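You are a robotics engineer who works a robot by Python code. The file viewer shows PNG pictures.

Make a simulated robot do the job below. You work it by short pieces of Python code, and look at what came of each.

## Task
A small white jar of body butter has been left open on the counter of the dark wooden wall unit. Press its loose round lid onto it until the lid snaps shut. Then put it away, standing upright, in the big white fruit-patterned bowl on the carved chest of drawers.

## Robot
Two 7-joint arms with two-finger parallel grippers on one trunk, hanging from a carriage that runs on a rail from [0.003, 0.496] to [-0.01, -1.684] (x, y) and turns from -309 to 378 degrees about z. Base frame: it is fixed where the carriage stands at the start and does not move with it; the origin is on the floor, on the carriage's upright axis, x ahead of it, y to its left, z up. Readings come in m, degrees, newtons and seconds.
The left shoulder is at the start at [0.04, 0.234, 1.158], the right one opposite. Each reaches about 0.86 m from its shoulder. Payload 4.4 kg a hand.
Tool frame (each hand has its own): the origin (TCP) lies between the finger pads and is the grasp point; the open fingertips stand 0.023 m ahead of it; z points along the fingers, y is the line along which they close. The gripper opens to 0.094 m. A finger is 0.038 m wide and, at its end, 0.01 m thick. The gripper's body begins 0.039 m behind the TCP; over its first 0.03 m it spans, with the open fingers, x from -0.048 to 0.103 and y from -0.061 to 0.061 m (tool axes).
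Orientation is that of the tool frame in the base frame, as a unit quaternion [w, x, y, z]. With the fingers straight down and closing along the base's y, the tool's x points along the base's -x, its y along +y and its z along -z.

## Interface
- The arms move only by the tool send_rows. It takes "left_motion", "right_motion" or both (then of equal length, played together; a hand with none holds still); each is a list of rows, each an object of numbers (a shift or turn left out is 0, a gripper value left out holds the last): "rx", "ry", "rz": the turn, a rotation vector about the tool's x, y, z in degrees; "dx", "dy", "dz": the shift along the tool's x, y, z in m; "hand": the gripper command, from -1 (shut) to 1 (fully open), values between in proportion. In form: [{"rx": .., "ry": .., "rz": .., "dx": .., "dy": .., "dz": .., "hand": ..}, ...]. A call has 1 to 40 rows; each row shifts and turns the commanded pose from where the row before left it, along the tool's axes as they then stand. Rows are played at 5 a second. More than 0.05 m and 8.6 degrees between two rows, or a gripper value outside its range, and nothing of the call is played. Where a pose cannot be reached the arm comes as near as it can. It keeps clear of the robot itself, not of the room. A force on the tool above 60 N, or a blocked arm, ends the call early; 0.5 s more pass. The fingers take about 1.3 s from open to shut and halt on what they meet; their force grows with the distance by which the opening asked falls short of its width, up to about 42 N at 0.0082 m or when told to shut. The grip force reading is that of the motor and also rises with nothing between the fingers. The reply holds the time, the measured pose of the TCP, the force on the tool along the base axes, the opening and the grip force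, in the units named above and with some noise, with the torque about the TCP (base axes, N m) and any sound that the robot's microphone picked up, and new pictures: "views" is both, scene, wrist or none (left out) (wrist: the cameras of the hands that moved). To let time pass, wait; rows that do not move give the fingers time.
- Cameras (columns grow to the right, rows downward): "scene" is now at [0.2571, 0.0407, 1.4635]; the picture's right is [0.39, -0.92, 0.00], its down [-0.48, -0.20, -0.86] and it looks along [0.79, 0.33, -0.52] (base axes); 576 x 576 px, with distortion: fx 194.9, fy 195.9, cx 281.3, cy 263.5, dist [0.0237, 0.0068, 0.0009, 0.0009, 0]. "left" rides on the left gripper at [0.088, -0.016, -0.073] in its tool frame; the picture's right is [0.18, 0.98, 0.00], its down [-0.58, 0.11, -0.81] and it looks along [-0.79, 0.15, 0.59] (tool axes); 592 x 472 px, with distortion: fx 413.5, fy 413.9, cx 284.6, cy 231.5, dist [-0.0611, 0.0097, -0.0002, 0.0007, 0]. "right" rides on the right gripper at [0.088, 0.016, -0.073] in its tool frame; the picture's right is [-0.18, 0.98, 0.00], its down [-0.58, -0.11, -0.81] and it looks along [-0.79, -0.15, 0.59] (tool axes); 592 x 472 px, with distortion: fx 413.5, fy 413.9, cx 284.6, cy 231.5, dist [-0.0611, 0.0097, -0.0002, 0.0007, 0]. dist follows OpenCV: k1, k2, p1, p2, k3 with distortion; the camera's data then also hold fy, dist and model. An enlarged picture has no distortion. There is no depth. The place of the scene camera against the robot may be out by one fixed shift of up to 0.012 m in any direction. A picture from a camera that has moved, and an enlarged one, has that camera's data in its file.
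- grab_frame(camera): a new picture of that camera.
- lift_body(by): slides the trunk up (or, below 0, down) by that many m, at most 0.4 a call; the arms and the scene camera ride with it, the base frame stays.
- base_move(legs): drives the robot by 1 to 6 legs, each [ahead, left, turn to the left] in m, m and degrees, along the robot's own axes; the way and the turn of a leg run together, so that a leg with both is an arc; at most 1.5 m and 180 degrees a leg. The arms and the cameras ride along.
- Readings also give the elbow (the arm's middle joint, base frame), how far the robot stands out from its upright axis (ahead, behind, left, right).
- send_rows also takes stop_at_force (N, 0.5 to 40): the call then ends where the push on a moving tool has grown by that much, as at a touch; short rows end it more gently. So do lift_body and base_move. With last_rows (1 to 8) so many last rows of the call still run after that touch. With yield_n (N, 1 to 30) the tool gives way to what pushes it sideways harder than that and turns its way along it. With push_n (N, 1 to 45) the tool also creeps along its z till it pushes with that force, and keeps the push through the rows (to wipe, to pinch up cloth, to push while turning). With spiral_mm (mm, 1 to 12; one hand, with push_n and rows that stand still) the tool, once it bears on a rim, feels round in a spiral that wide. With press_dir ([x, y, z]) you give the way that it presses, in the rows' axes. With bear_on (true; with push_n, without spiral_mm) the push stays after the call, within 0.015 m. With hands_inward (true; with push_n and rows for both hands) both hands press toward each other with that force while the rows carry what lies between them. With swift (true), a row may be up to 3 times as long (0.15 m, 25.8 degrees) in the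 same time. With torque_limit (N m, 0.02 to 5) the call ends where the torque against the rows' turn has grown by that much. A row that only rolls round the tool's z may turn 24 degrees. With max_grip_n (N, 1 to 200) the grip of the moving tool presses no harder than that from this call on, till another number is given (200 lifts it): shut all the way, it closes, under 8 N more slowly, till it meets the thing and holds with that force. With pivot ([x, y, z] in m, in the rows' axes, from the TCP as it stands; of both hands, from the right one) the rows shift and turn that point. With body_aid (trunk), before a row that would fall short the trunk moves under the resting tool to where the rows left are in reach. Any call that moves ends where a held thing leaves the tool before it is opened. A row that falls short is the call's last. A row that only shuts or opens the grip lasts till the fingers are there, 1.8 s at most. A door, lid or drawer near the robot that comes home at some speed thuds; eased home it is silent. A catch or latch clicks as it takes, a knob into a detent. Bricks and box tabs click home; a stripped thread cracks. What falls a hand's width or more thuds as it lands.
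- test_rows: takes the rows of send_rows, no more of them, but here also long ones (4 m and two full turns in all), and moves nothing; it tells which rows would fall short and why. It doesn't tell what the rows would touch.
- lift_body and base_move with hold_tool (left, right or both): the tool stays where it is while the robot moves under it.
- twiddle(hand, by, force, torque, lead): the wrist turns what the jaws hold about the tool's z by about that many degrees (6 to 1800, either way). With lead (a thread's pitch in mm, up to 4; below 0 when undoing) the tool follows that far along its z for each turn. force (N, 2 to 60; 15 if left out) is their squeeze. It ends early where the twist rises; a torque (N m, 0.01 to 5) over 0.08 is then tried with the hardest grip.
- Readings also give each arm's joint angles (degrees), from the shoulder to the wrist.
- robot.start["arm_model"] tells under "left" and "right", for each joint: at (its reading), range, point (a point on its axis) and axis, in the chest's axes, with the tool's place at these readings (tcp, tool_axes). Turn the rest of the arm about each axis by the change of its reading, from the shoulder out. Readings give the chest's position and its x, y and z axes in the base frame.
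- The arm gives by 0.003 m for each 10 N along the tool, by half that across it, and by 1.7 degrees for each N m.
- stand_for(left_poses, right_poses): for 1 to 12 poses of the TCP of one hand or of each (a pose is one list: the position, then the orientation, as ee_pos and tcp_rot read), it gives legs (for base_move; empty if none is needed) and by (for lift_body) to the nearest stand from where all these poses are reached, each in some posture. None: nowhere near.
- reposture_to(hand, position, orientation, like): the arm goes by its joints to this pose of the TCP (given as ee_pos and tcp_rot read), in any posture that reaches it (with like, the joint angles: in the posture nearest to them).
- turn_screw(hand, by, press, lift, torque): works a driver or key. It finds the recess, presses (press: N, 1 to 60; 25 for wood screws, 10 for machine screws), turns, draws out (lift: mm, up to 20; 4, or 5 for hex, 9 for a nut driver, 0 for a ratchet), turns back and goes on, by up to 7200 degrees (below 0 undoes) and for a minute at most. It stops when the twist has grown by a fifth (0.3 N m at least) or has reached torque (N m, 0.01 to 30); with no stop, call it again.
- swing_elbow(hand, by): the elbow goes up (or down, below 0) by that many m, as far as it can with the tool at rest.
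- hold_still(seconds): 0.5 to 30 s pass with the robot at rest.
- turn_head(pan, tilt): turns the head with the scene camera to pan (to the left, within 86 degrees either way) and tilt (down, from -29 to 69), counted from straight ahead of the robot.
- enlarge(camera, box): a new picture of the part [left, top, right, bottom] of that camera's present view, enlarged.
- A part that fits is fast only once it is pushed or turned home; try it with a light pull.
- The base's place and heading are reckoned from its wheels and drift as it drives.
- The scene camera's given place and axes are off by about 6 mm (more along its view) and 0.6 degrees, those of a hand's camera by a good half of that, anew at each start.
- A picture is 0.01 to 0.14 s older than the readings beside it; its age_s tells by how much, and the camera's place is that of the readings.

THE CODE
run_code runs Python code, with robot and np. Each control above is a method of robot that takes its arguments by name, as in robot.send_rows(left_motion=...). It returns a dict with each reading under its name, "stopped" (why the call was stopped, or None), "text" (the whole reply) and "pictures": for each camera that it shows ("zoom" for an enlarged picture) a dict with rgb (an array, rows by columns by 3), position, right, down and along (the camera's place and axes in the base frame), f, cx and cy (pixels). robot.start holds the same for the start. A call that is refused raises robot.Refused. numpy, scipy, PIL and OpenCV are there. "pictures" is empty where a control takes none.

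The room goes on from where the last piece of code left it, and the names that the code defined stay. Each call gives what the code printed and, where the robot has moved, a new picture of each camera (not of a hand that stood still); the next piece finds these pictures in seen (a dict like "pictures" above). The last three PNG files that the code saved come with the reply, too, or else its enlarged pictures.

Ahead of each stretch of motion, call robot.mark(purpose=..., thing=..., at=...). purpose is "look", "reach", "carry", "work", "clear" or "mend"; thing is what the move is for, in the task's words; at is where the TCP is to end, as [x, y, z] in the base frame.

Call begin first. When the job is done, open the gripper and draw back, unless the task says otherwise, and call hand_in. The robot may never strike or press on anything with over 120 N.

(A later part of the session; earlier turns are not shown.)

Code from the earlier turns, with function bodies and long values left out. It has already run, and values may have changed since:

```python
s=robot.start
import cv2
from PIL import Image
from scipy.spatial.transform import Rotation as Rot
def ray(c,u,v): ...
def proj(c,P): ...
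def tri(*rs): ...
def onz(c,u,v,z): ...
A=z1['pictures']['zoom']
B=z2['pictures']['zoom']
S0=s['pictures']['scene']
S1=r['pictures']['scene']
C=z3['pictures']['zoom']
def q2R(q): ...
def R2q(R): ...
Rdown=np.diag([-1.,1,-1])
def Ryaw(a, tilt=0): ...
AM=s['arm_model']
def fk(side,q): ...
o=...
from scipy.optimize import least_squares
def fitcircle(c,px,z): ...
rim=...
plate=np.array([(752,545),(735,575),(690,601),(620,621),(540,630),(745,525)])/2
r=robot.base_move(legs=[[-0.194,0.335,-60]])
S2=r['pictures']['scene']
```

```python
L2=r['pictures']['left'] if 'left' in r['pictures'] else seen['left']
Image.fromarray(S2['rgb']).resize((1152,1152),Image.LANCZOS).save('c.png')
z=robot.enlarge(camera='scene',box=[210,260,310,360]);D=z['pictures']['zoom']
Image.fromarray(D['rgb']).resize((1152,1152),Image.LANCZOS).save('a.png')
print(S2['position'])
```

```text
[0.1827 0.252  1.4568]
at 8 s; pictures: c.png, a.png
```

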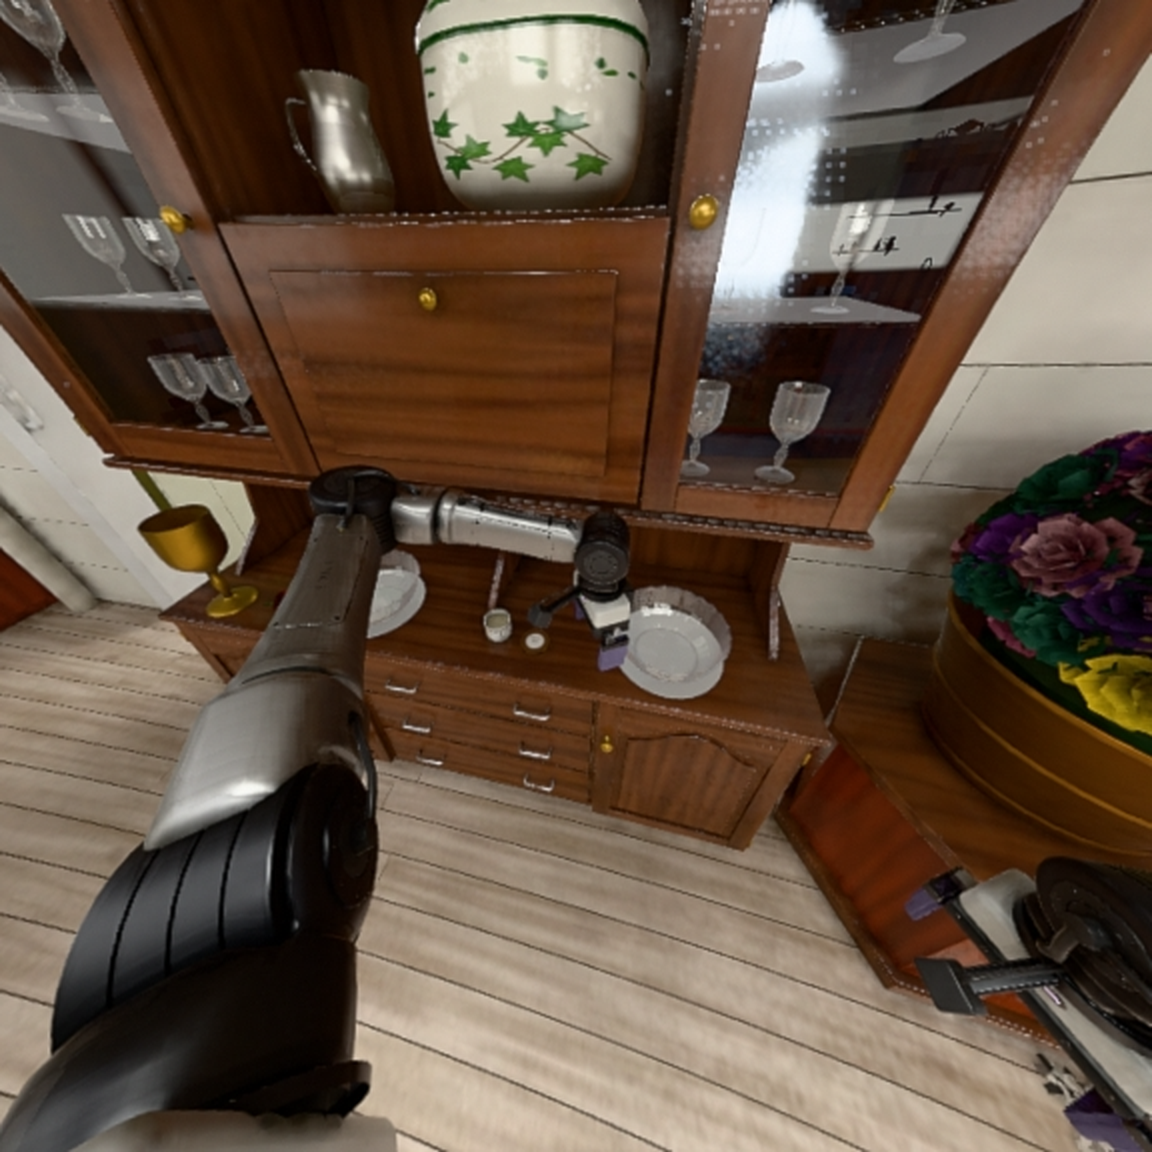

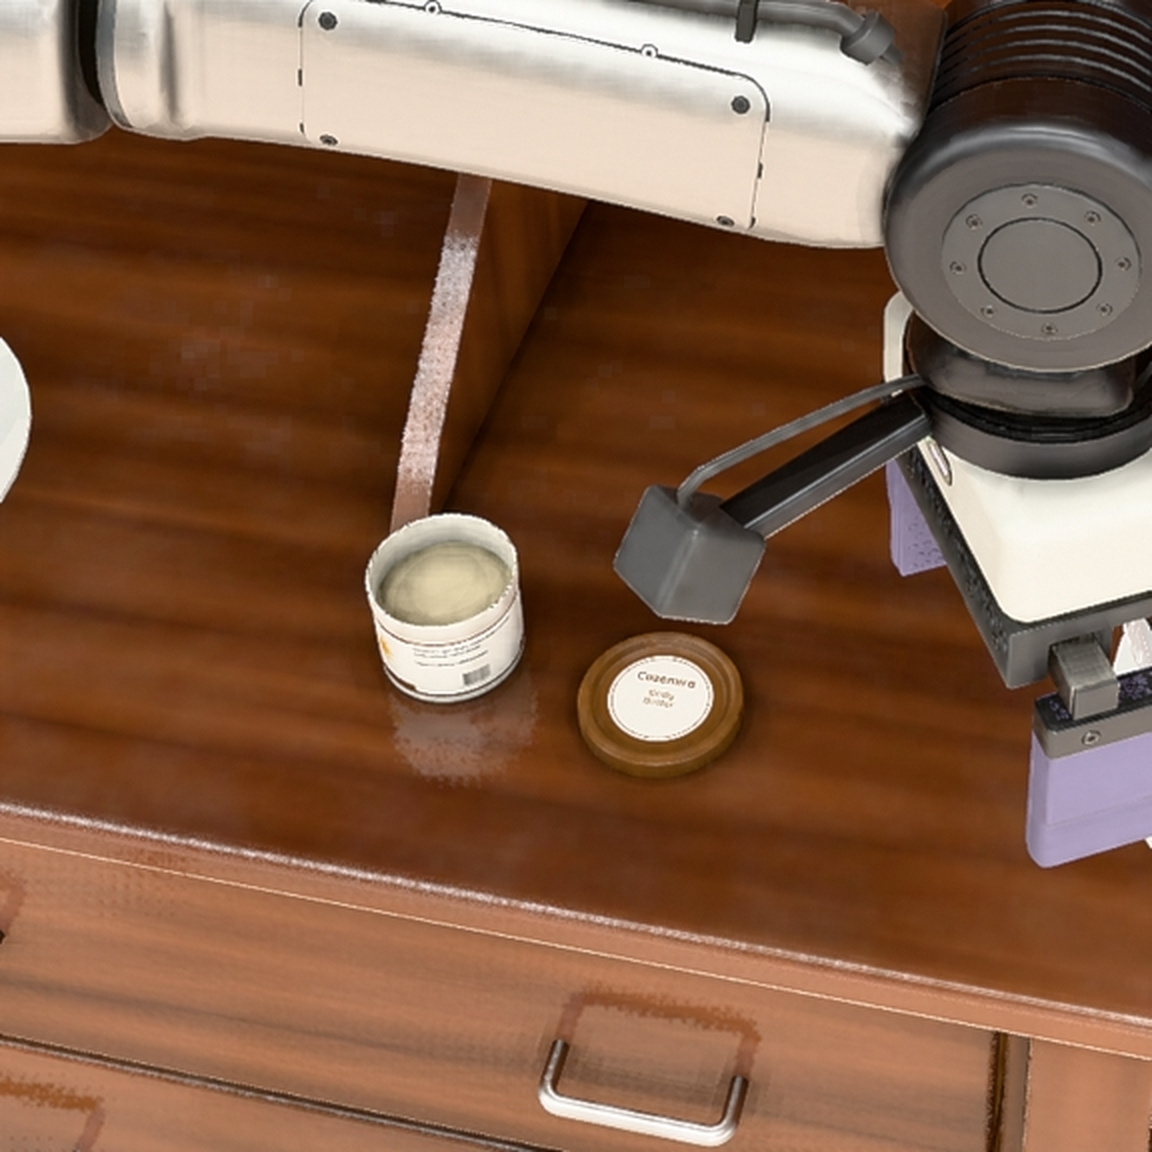

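```python
def t2(n,a,b): 
    p,e=tri(ray(S0,a[0]/2,a[1]/2),ray(S2,b[0]/2,b[1]/2));print(n,p.round(3),np.round(e,4))
t2('upper R corner',(808,612),(872,544))
t2('upper L corner',(160,461),(103,462))
t2('flap BR',(567,540),(638,504))
t2('knob R',(585,262),(703,211))
t2('knob flap',(369,337),(428,298))
t2('counter R',(777,838),(832,742))
t2('counter L',(192,593),(160,615))
t2('rose',(1060,655),(1066,548))
print('lid',tri(ray(A,320,307),ray(D,660/2,698/2)),tri(ray(A,320,307),ray(D,660/2,698/2),ray(B,143,182)))
print('jar',tri(ray(A,226,228),ray(D,442/2,570/2)),tri(ray(A,226,228),ray(D,442/2,570/2),ray(B,393,323)))
for zz in (1.0,1.03,1.06):print(zz,onz(S2,600/2,520/2,zz))
```

```text
upper R corner [ 0.759 -0.114  1.085] [0.0004 0.0004]
upper L corner [0.767 1.41  1.064] [0.0005 0.0005]
flap BR [0.763 0.244 1.109] [0.0004 0.0004]
knob R [0.744 0.218 1.488] [0.0011 0.0011]
knob flap [0.743 0.557 1.403] [0.0021 0.0021]
counter R [ 0.669 -0.167  0.691] [0.0004 0.0004]
counter L [0.69  1.459 0.654] [0.0016 0.0016]
rose [ 0.795 -0.367  1.088] [0.0036 0.0036]
lid (array([0.78296554, 0.44993855, 0.67983394]), [np.float64(0.0003114292108935357), np.float64(0.0003114292108934612)]) (array([0.78492112, 0.45361625, 0.68328483]), [np.float64(0.005144205013862682), np.float64(0.005622547008895144), np.float64(0.010741490546291638)])
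jar (array([0.79747839, 0.54911889, 0.71977471]), [np.float64(0.0002917032815549729), np.float64(0.0002917032815549015)]) (array([0.79464753, 0.55062165, 0.72875495]), [np.float64(0.006589678261698037), np.float64(0.005132550746007779), np.float64(0.011663201253003871)])
1.0 [0.86462023 0.31675773 1.        ]
1.03 [0.81983563 0.31250481 1.03      ]
1.06 [0.77505103 0.3082519  1.06      ]
at 8 s; pictures: none, as the robot has not moved
```

```python
from scipy.spatial.transform import Slerp
last=r
def pose(rd,side='left'): return np.array(rd[side+'_ee_pos'],float),q2R(rd[side+'_tcp_rot'])
p0,R0=pose(s);L0=s['pictures']['left']
camT={k:R0.T@L0[k] for k in ('right','down','along')};camT['position']=R0.T@(L0['position']-p0)
print(camT)
def camat(p,R):
    c={k:L0[k] for k in ('f','fy','cx','cy','dist')}
    for k in ('right','down','along'): c[k]=R@camT[k]
    c['position']=p+R@camT['position'];return c
def circ(c,r,n=60):
    t=np.linspace(0,2*np.pi,n);return np.array(c)+np.stack([r*np.cos(t),r*np.sin(t),0*t],1)
lid=np.array([0.785,0.452,0.682]);jar=np.array([0.797,0.551,0.724])
ims=[]
for P,yaw in (([0.745,0.43,0.80],40),([0.745,0.44,0.79],40),([0.74,0.42,0.80],40),([0.73,0.44,0.79],25)):
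    c=camat(np.array(P),Ryaw(yaw));im=L0['rgb'].copy()
    for cc,rr in ((lid,0.036),(jar,0.032),(jar-[0,0,0.052],0.032)):
        cv2.polylines(im,[proj(c,circ(cc,rr)).astype(np.int32)],True,(0,255,0),1)
    ims.append(im)
Image.fromarray(np.vstack([np.hstack(ims[:2]),np.hstack(ims[2:])])).save('a.png')
def rows_from(poses,p,R,hands=None):
    rows=[]
    for i,(pn,Rn) in enumerate(poses):
        d=R.T@(pn-p);w=np.degrees(Rot.from_matrix(R.T@Rn).as_rotvec())
        row=dict(dx=float(d[0]),dy=float(d[1]),dz=float(d[2]),rx=float(w[0]),ry=float(w[1]),rz=float(w[2]))
        if hands is not None and hands[i] is not None: row['hand']=float(hands[i])
        rows.append(row);p,R=pn,Rn
    return rows
def ease(n,a=0.25):
    t=(np.arange(n)+0.5)/n;v=np.minimum(1,np.minimum(t,1-t)/a);return np.cumsum(v)/v.sum()
def path(p,R,ctrl,Rend,n,a=0.25):
    # Bezier through control points, arc-length eased
    Pc=np.array([p]+list(ctrl),float);from math import comb
    t=np.linspace(0,1,400)[:,None];m=len(Pc)-1
    Bz=sum(comb(m,i)*t**i*(1-t)**(m-i)*Pc[i] for i in range(m+1))
    sl=np.r_[0,np.cumsum(np.linalg.norm(np.diff(Bz,axis=0),axis=1))];sl=sl/max(sl[-1],1e-9)
    e=np.clip(ease(n,a),0,1);S=Slerp([0,1],Rot.from_matrix([R,Rend]))
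    return [(np.array([np.interp(x,sl,Bz[:,k]) for k in range(3)]),S(x).as_matrix()) for x in e]
def show(rd,side='left'):
    print('t',rd['time'],'stop',rd['stopped'],'pos',rd[side+'_ee_pos'],'rot',np.round(Rot.from_matrix(q2R(rd[side+'_tcp_rot'])@Rdown.T).as_euler('ZYX',degrees=True),2),'F',rd[side+'_ft_force'],'M',rd[side+'_moment'],'gap',rd[side+'_finger_gap'],rd[side+'_gripper_force'],'q',rd[side+'_joint angles'],'elbow',rd[side+'_elbow'])
```

```text
{'right': array([1.82133834e-01, 9.83266234e-01, 6.00000000e-04]), 'down': array([-0.58111744,  0.10813798, -0.8065    ]), 'along': array([-0.79309501,  0.1467141 ,  0.5911    ]), 'position': array([ 0.08713363, -0.01672577, -0.0727    ])}
at 8 s; pictures: a.png
```

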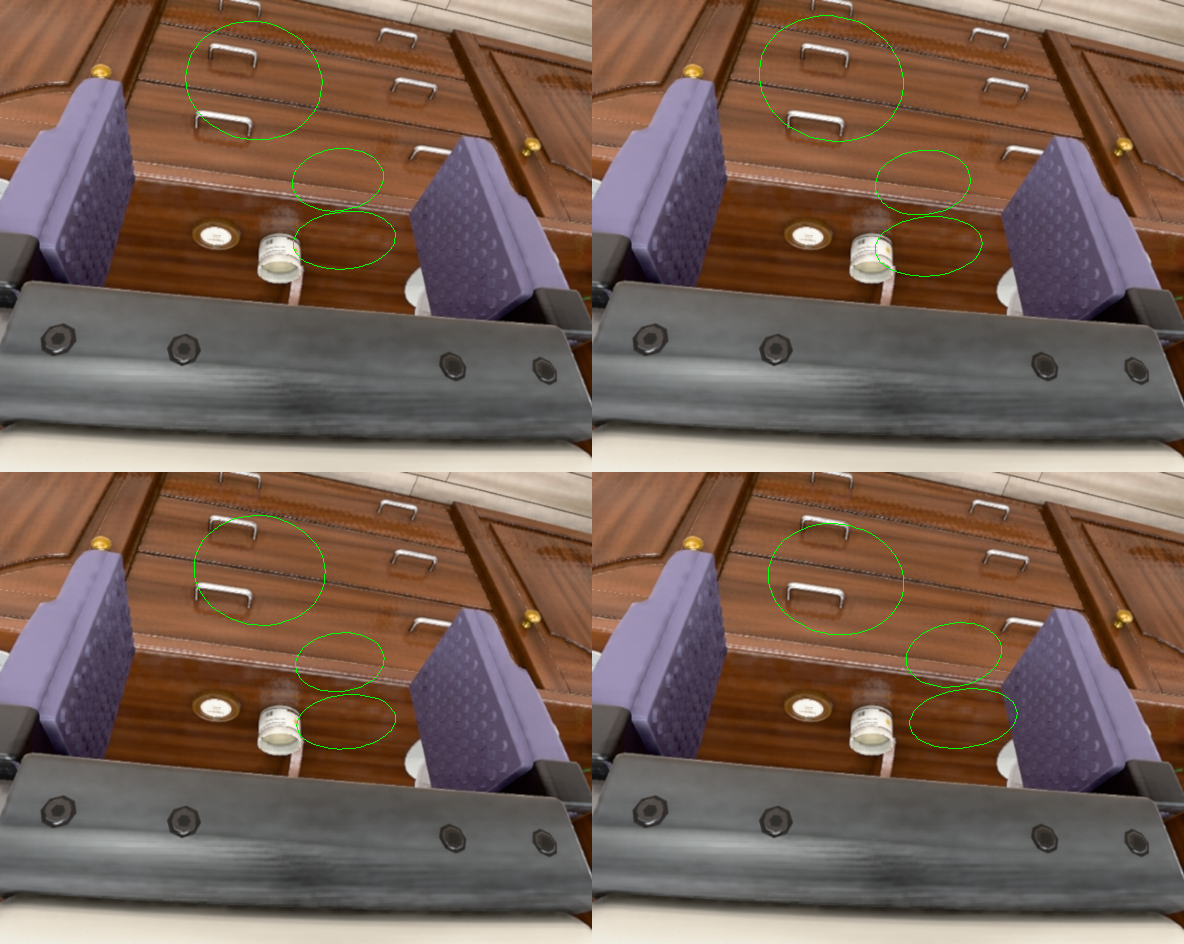

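```python
P1=np.array([0.75,0.43,0.785])
robot.mark(purpose='reach',thing='loose round lid',at=P1.tolist())
r=robot.lift_body(by=-0.17);show(r)
p,R=pose(r)
rows=rows_from(path(p,R,[P1],Ryaw(40),15,a=0.18),p,R)
t=robot.test_rows(left_motion=rows);print(t['text'])
print(max(abs(x['rz']) for x in rows))
```

```text
t 11.2 stop None pos [0.606, 0.2949, 0.807] rot [-60.1   0.    0. ] F [-0.7, 0.0, 0.7] M [0.02, 0.01, 0.01] gap 0.094 0.0 q [11.1, 94.5, -17.6, 118.9, 90.8, -82.2, 27.7] elbow [0.5626, 0.6173, 1.0146]
every row is in reach
8.116268642908793
at 11 s; pictures: scene, right, left
```

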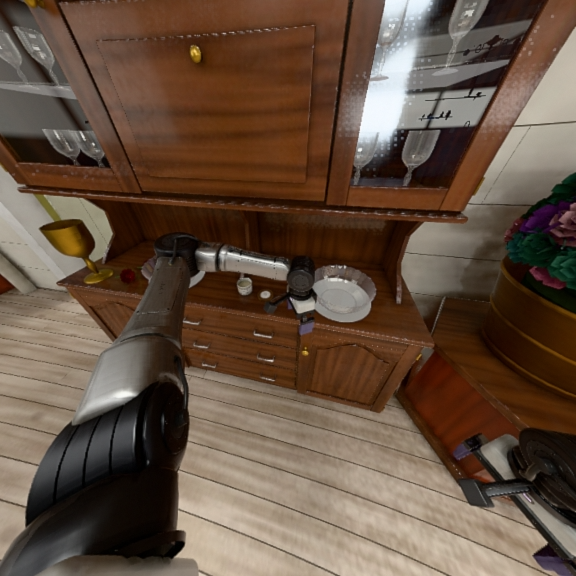

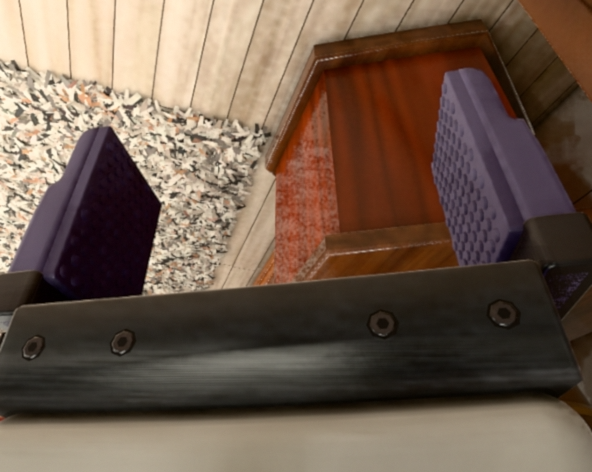

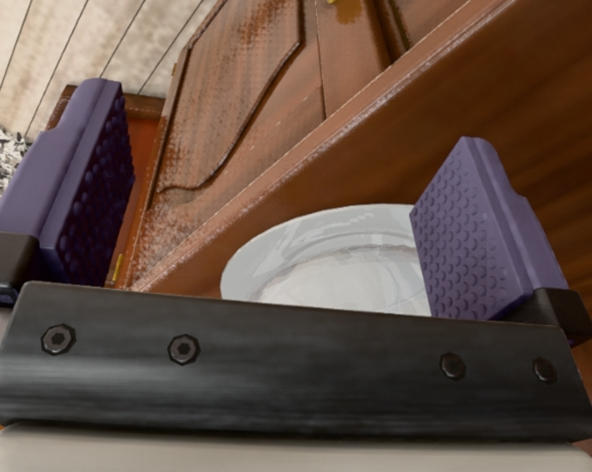

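```python
S3=seen['scene'];L3=seen['left']
r=robot.send_rows(left_motion=rows,views='both');show(r)
V1=robot.grab_frame(camera='left')['pictures']['left'];rV1=r
print({a:b for a,b in V1.items() if a!='rgb'})
Image.fromarray(V1['rgb']).resize((1184,944),Image.LANCZOS).save('a.png')
```

```text
t 14.8 stop None pos [0.7498, 0.4303, 0.7832] rot [39.99  0.    0.  ] F [0.2, 0.8, 0.2] M [0.01, 0.0, -0.01] gap 0.094 0.1 q [13.4, 108.8, -42.7, 93.4, 109.0, -61.9, 89.5] elbow [0.5407, 0.63, 1.0884]
{'position': array([0.692 , 0.3618, 0.857 ]), 'right': array([-7.721e-01,  6.355e-01,  5.000e-04]), 'down': array([0.3768, 0.4572, 0.8057]), 'along': array([ 0.5118,  0.6222, -0.5925]), 'f': 413.5, 'cx': 284.6, 'cy': 231.5, 'fy': 413.9, 'dist': array([-0.0611,  0.0097, -0.0002,  0.0007,  0.    ]), 'model': 'radial', 'age_s': 0.028}
at 15 s; pictures: scene, left, a.png
```

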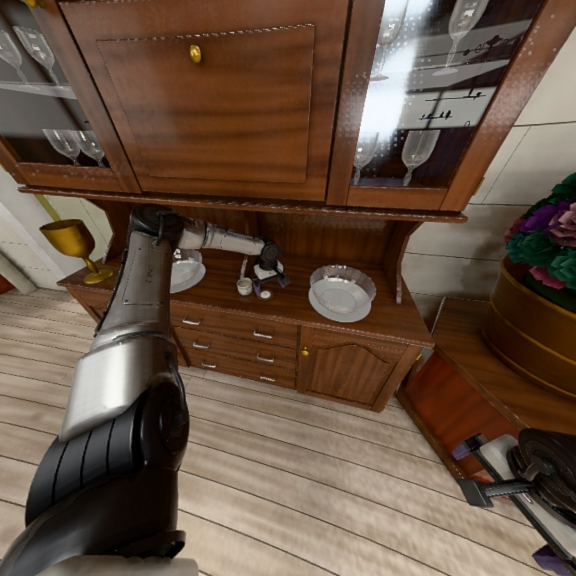

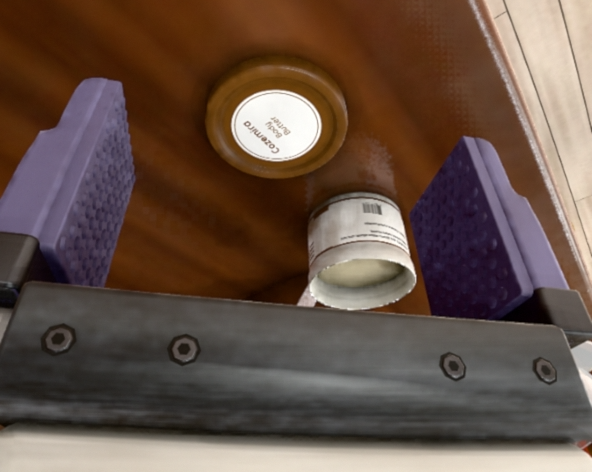

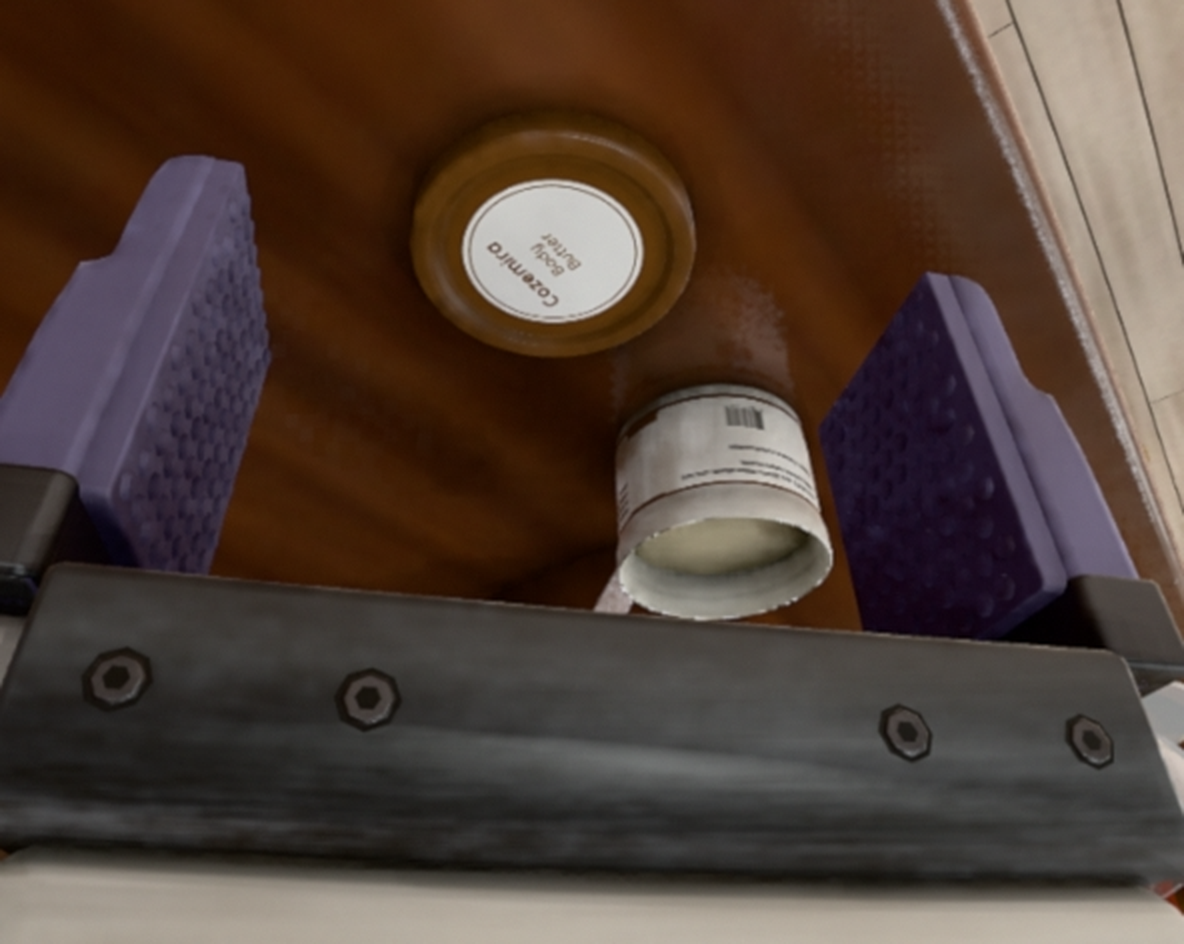

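```python
E1=robot.enlarge(camera='left',box=[190,45,365,185])['pictures']['zoom']
E2=robot.enlarge(camera='left',box=[280,183,445,315])['pictures']['zoom']
E3=robot.enlarge(camera='scene',box=[215,235,311,331])['pictures']['zoom']
Image.fromarray(E1['rgb']).resize((E1['rgb'].shape[1]*2,E1['rgb'].shape[0]*2),Image.LANCZOS).save('a.png')
Image.fromarray(E2['rgb']).resize((E2['rgb'].shape[1]*2,E2['rgb'].shape[0]*2),Image.LANCZOS).save('b.png')
Image.fromarray(E3['rgb']).resize((1152,1152),Image.LANCZOS).save('c.png')
print(E1['rgb'].shape,E2['rgb'].shape,E1['f'],E2['f'])
```

```text
(476, 592, 3) (476, 592, 3) 1377.5 1468.5
at 15 s; pictures: a.png, b.png, c.png
```

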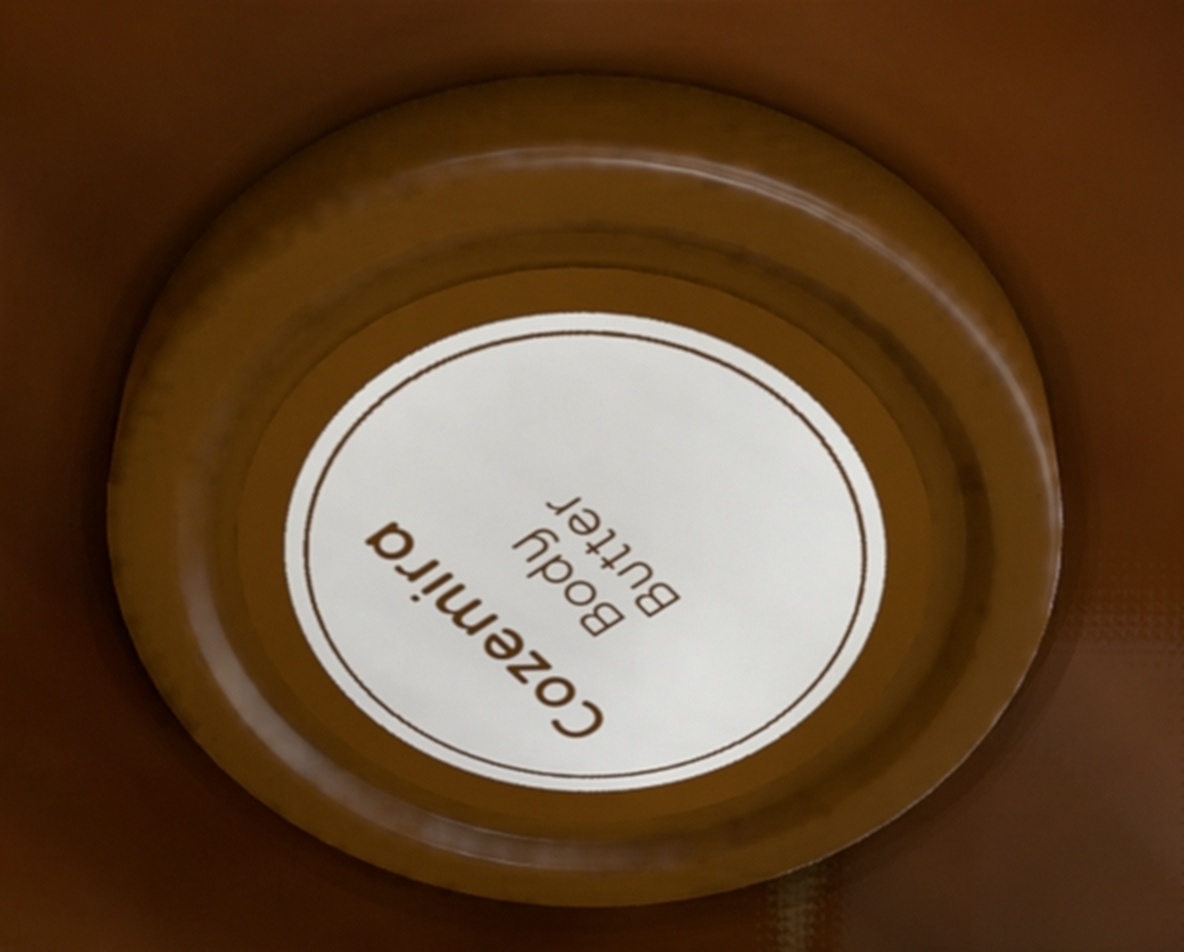

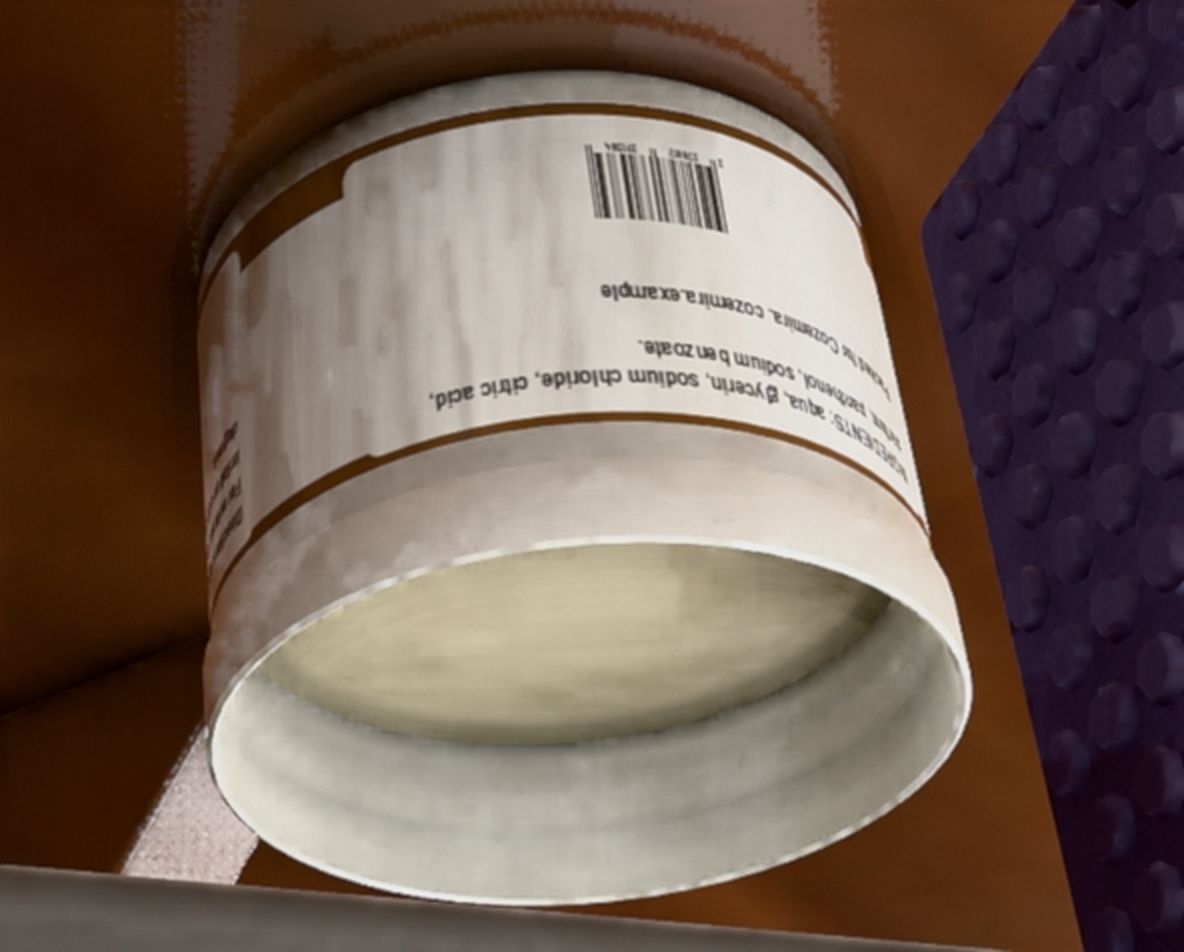

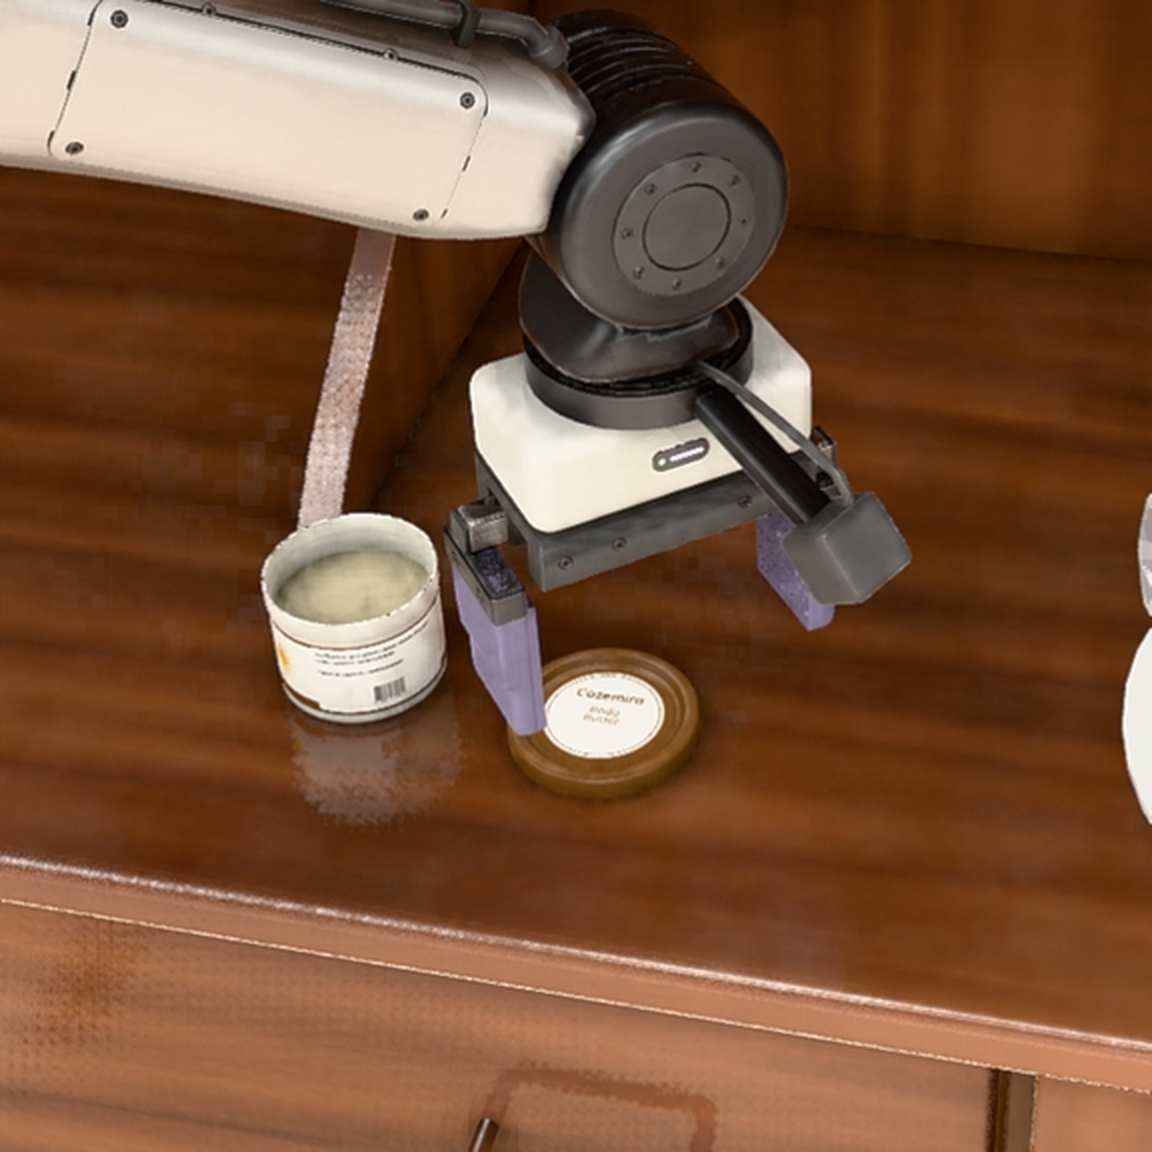

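```python
def label_pts(c,seed,thr=None):
    im=c['rgb'].astype(float);b=cv2.GaussianBlur(im[...,2],(0,0),0.7)
    if thr is None: thr=0.5*np.percentile(b[seed[1]-10:seed[1]+10,seed[0]-10:seed[0]+10],90)+10
    up=cv2.resize(b,None,fx=4,fy=4,interpolation=cv2.INTER_CUBIC)
    cs,_=cv2.findContours((up>thr).astype(np.uint8),cv2.RETR_EXTERNAL,cv2.CHAIN_APPROX_NONE)
    cs=[k for k in cs if cv2.pointPolygonTest(k,(seed[0]*4,seed[1]*4),False)>0]
    k=cs[0][:,0,:].astype(float);k=(k+0.5)/4-0.5
    return k[::max(1,len(k)//80)]
lp1=label_pts(E1,(300,220));lpB=label_pts(B,(143,165))
x2=lambda a:(np.array(a,float)+0.5)/2-0.5
jr2=x2([(210,755),(222,705),(270,648),(350,595),(450,557),(560,537),(650,535),(760,546),(850,574),(930,622),(972,690),(955,740),(900,800),(820,848),(720,883),(620,902),(540,906),(440,899),(340,876),(260,836),(222,795)])
jrB=x2([(616,640),(635,603),(690,571),(780,555),(860,566),(930,600),(957,645),(935,688),(880,718),(790,733),(700,718),(640,685)])
for z in (0.675,0.68,0.685,0.69):print('label',z,fitcircle(E1,lp1,z),fitcircle(B,lpB,z))
for z in (0.715,0.72,0.725,0.73):print('rim',z,fitcircle(E2,jr2,z),fitcircle(B,jrB,z))
def fit3(views,z0):
    def res(p):
        out=[]
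        for c,px in views:
            P=np.array([onz(c,u,v,p[2])[:2] for u,v in px]);out.append((np.linalg.norm(P-p[:2],axis=1)-p[3])/np.sqrt(len(px)))
        return np.concatenate(out)
    c,px=views[0];x,_=fitcircle(c,px,z0)
    f=least_squares(res,[x[0],x[1],z0,x[2]]);return f.x,np.linalg.norm(f.fun)
print(fit3([(E1,lp1),(B,lpB)],0.68));print(fit3([(E2,jr2),(B,jrB)],0.72))
# fingertips
c=camat(np.zeros(3),np.eye(3))
tips=np.array([[0.019,-0.047,0.023],[-0.019,-0.047,0.023],[0.019,0.047,0.023],[-0.019,0.047,0.023]])
print(proj(c,tips))
F1=robot.enlarge(camera='left',box=[0,60,296,296])['pictures']['zoom'];F2=robot.enlarge(camera='left',box=[346,120,592,330])['pictures']['zoom']
p,R=pose(rV1)
o=[]
for F in (F1,F2):
    im=cv2.resize(F['rgb'],None,fx=2,fy=2,interpolation=cv2.INTER_CUBIC);im=np.clip(im*1.5,0,255).astype(np.uint8)
    for u,v in proj(F,p+tips@R.T): cv2.circle(im,(int(u*2+.5),int(v*2+.5)),3,(0,255,0),-1)
    o.append(im)
Image.fromarray(o[0]).save('a.png');Image.fromarray(o[1]).save('b.png')
```

```text
label 0.675 (array([0.79127402, 0.4752074 , 0.02487785]), np.float64(4.873603186855702e-05)) (array([0.81089406, 0.46088245, 0.02353021]), np.float64(0.0002307381125668008))
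label 0.68 (array([0.78854671, 0.47209181, 0.02419439]), np.float64(4.739712989448516e-05)) (array([0.80376104, 0.4610032 , 0.02321513]), np.float64(0.0002276484216780575))
label 0.685 (array([0.78581941, 0.46897622, 0.02351094]), np.float64(4.605822792115577e-05)) (array([0.79662802, 0.46112395, 0.02290005]), np.float64(0.00022455873078933153))
label 0.69 (array([0.7830921 , 0.46586064, 0.02282748]), np.float64(4.471932594781944e-05)) (array([0.789495  , 0.4612447 , 0.02258497]), np.float64(0.00022146903990018577))
rim 0.715 (array([0.81400428, 0.59625678, 0.03732639]), np.float64(0.0007337754788263318)) (array([0.83266775, 0.56551135, 0.03416315]), np.float64(0.0006694453830092748))
rim 0.72 (array([0.80970835, 0.58800126, 0.03601209]), np.float64(0.000707938314457382)) (array([0.82435239, 0.56407746, 0.0336508 ]), np.float64(0.0006594057099766348))
rim 0.725 (array([0.80541243, 0.57974574, 0.03469778]), np.float64(0.0006821011500822427)) (array([0.81603704, 0.56264358, 0.03313846]), np.float64(0.0006493660369296037))
rim 0.73 (array([0.8011165 , 0.57149022, 0.03338347]), np.float64(0.000656263985692962)) (array([0.80772169, 0.5612097 , 0.03262611]), np.float64(0.0006393263639801333))
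(array([0.77921311, 0.46140291, 0.69718483, 0.02198941]), np.float64(0.00021397308180446032))
(array([0.79475459, 0.5589356 , 0.73765645, 0.0316033 ]), np.float64(0.0006099430437665546))
[[123.61450711  75.05832205]
 [137.25068847 174.99045986]
 [455.74693449 126.98891366]
 [403.57909639 207.85048699]]
at 15 s; pictures: a.png, b.png
```

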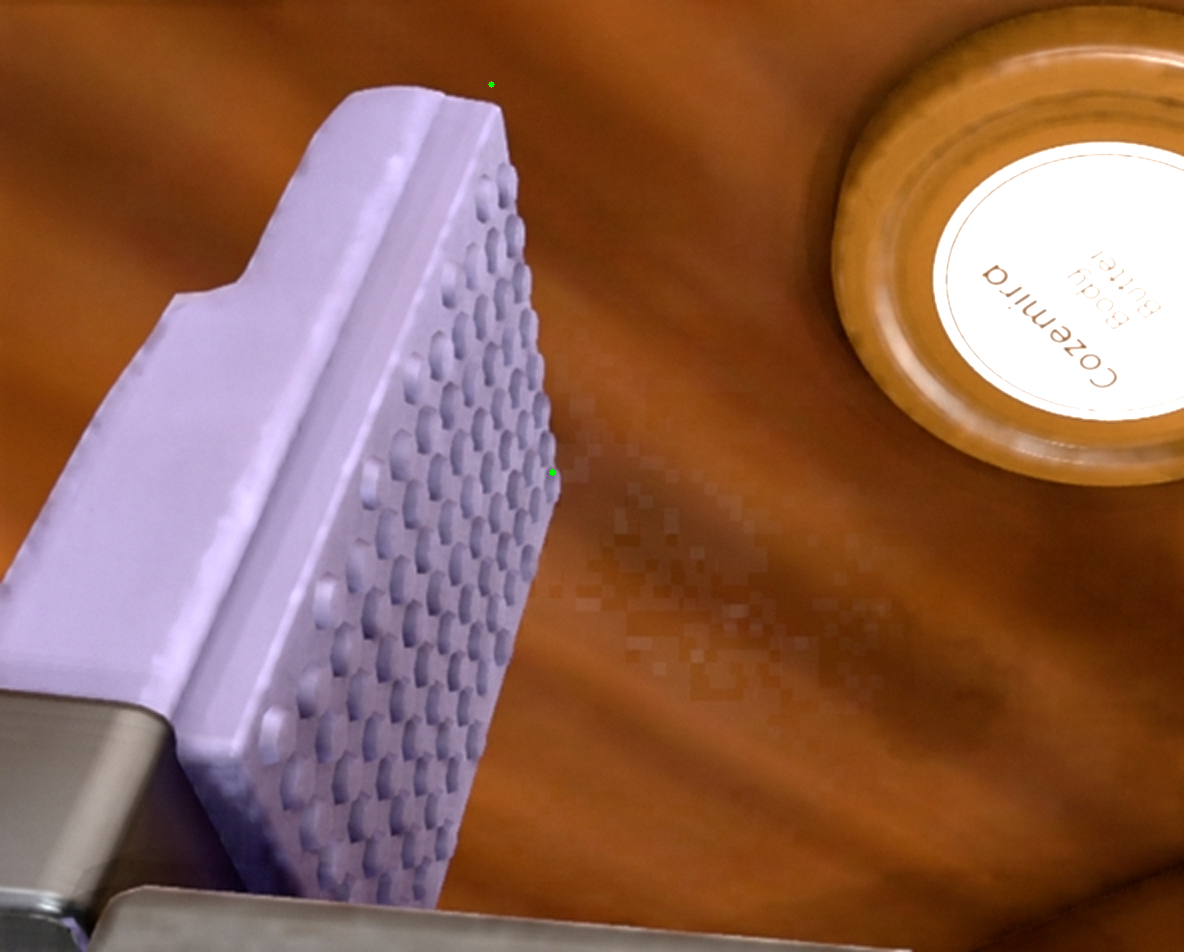

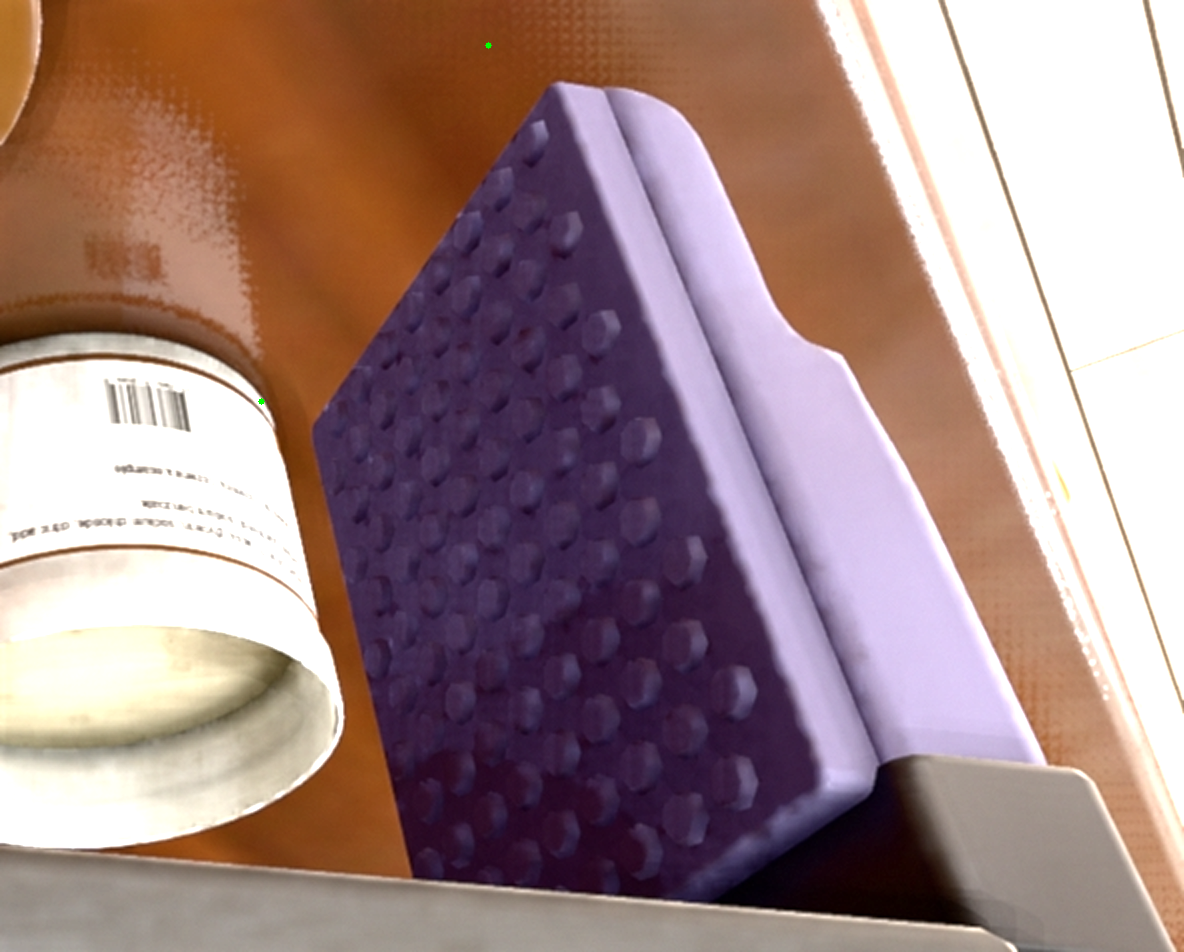

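```python
def tcp_of(c):
    # tool pose implied by a hand camera picture
    Mc=np.stack([c['right'],c['down'],c['along']],1);Mt=np.stack([camN['right'],camN['down'],camN['along']],1)
    U,_,Vt=np.linalg.svd(Mc@np.linalg.inv(Mt));R=U@Vt
    return c['position']-R@camN['position'],R
p,R=pose(rV1);print({k:(R.T@V1[k]).round(4) for k in ('right','down','along')},R.T@(V1['position']-p))
camN={k:(R.T@V1[k]+camT[k])/2 for k in ('right','down','along')};camN['position']=np.array([0.088,-0.016,-0.073])
def corr(c,e):
    # e: shift (tool axes) and rotation vector (tool axes) of the camera on its mount
    p,R=tcp_of(c);d=dict(c);Q=Rot.from_rotvec(R@e[3:6]).as_matrix()
    for k in ('right','down','along'): d[k]=Q@c[k]
    d['position']=c['position']+R@e[:3];return d
def circ_res(c,px,cen,rad):
    # pixel-ish residual (in radians) between a level circle and outline points
    t=np.linspace(0,2*np.pi,721);pts=proj(c,np.array(cen)+np.stack([rad*np.cos(t),rad*np.sin(t),0*t],1))
    px=np.asarray(px);d=np.linalg.norm(px[:,None]-pts[None,:-1],axis=2);i=d.argmin(1)
    tg=pts[i+1]-pts[(i-1)%720];tg/=np.linalg.norm(tg,axis=1)[:,None];e=px-pts[i]
    return (e[:,0]*tg[:,1]-e[:,1]*tg[:,0])/c['f']
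tipobs=[(F1,x2((499,104)),(1,-1)),(F1,x2((558,492)),(-1,-1)),(F2,x2((556,81)),(1,1)),(F2,x2((312,427)),(-1,1))]
labviews=[(E1,lp1,0.0004),(B,lpB,0.0015)];rimviews=[(E2,jr2,0.0004),(B,jrB,0.0015)]
def bundle(extra=None):
    nv=len(labviews)+len(rimviews)
    def res(x):
        e=x[:6];out=[e[:3]/0.0025,e[3:]/np.radians(0.3)]
        lab=x[6:10];rm=x[10:14];hw,hg,tz=x[14:17];sh=x[17:20]
        out+= [np.array([(hw-0.0185)/0.001,(hg-0.0478)/0.0006,(tz-0.0225)/0.0007]),sh/np.array([0.002,0.003,0.002])]
        for c,uv,(sx,sy) in tipobs:
            p,R=tcp_of(c);out.append((proj(corr(c,e),p+R@np.array([sx*hw,sy*hg,tz]))[0]-uv)/c['f']/0.003)
        for views,cc in ((labviews,lab),(rimviews,rm)):
            for c,px,sg in views:
                cen=cc[:3]+(sh if c is B else 0)
                out.append(circ_res(corr(c,e),px,cen,cc[3])/0.0005*np.sqrt(5/len(px)))
        if extra: out.append(extra(x))
        return np.concatenate(out)
    x0=np.r_[np.zeros(6),0.78,0.462,0.696,0.022,0.795,0.56,0.736,0.032,0.0185,0.0478,0.0225,0,0,0]
    f=least_squares(res,x0,x_scale=0.001,diff_step=None)
    cov=np.linalg.inv(f.jac.T@f.jac);sd=np.sqrt(np.diag(cov))
    np.set_printoptions(precision=4,suppress=True,linewidth=150)
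    print('cost',f.cost,'\nmount',f.x[:3],np.degrees(f.x[3:6]),'\nlabel',f.x[6:10],sd[6:10],'\nrim',f.x[10:14],sd[10:14],'\ntips',f.x[14:17],'sh',f.x[17:20])
    return f.x
X=bundle()
e=X[:6];c=corr(E1,e)
lb=x2([(128,385),(165,290),(240,195),(350,122),(470,84),(600,73),(740,95),(870,160),(975,255),(1035,360)])
lt=x2([(108,520),(130,630),(220,760),(350,855),(480,897),(600,907),(760,882),(900,815),(1020,680),(1062,540)])
for pts,n in ((lb,'lid bottom'),(lt,'lid top edge')):
    f=least_squares(lambda q:circ_res(c,pts,[X[6],X[7],q[0]],q[1]),[0.69,0.035],x_scale=0.001);print(n,f.x,np.abs(f.fun).max()*c['f'])
jb=x2([(205,262),(250,190),(330,130),(440,88),(570,69),(690,85),(790,130),(850,200)])
c=corr(E2,e);f=least_squares(lambda q:circ_res(c,jb,[X[10],X[11],q[0]],q[1]),[0.69,0.03],x_scale=0.001);print('jar bottom',f.x,np.abs(f.fun).max()*c['f'])
```

```text
{'right': array([ 1.832e-01,  9.831e-01, -5.000e-04]), 'down': array([-0.5825,  0.1082, -0.8057]), 'along': array([-0.792 ,  0.1479,  0.5925])} [ 0.08830452 -0.01534282 -0.0738    ]
cost 10.183530839245476 
mount [-0.001  -0.0016  0.0016] [ 0.137   0.1996 -0.1157] 
label [0.7816 0.4615 0.6931 0.0221] [0.0008 0.0009 0.0015 0.0001] 
rim [0.7966 0.5597 0.7341 0.0315] [0.0008 0.0012 0.0013 0.0002] 
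tips [0.0187 0.0481 0.0224] sh [-0.0006 -0.0018 -0.0008]
lid bottom [0.6855 0.0348] 1.1805536367814293
lid top edge [0.6936 0.0348] 1.8134280372280664
jar bottom [0.686  0.0306] 0.8662906918074925
at 15 s; pictures: none, as the robot has not moved
```

```python
robot.mark(purpose='reach',thing='loose round lid',at=[0.7816,0.4615,0.711])
p,R=pose(r)
P2=np.array([0.7816,0.4615,0.722])
rows=rows_from(path(p,R,[P2+[0,0,0.04],P2],Ryaw(40),7,a=0.35),p,R)
r=robot.send_rows(left_motion=rows,views='wrist');show(r);rV2=r
G1=robot.enlarge(camera='left',box=[120,20,450,283])['pictures']['zoom']
Image.fromarray(G1['rgb']).resize((1184,952),Image.LANCZOS).save('a.png')
print(G1['position'])
```

```text
t 16.4 stop None pos [0.7808, 0.4606, 0.7228] rot [39.99  0.18  0.19] F [0.0, -0.3, -0.3] M [-0.02, -0.01, -0.01] gap 0.094 0.0 q [12.4, 101.9, -46.7, 83.2, 108.1, -58.7, 82.0] elbow [0.5534, 0.6284, 1.0485]
[0.724  0.3928 0.7964]
at 16 s; pictures: scene, left, a.png
```

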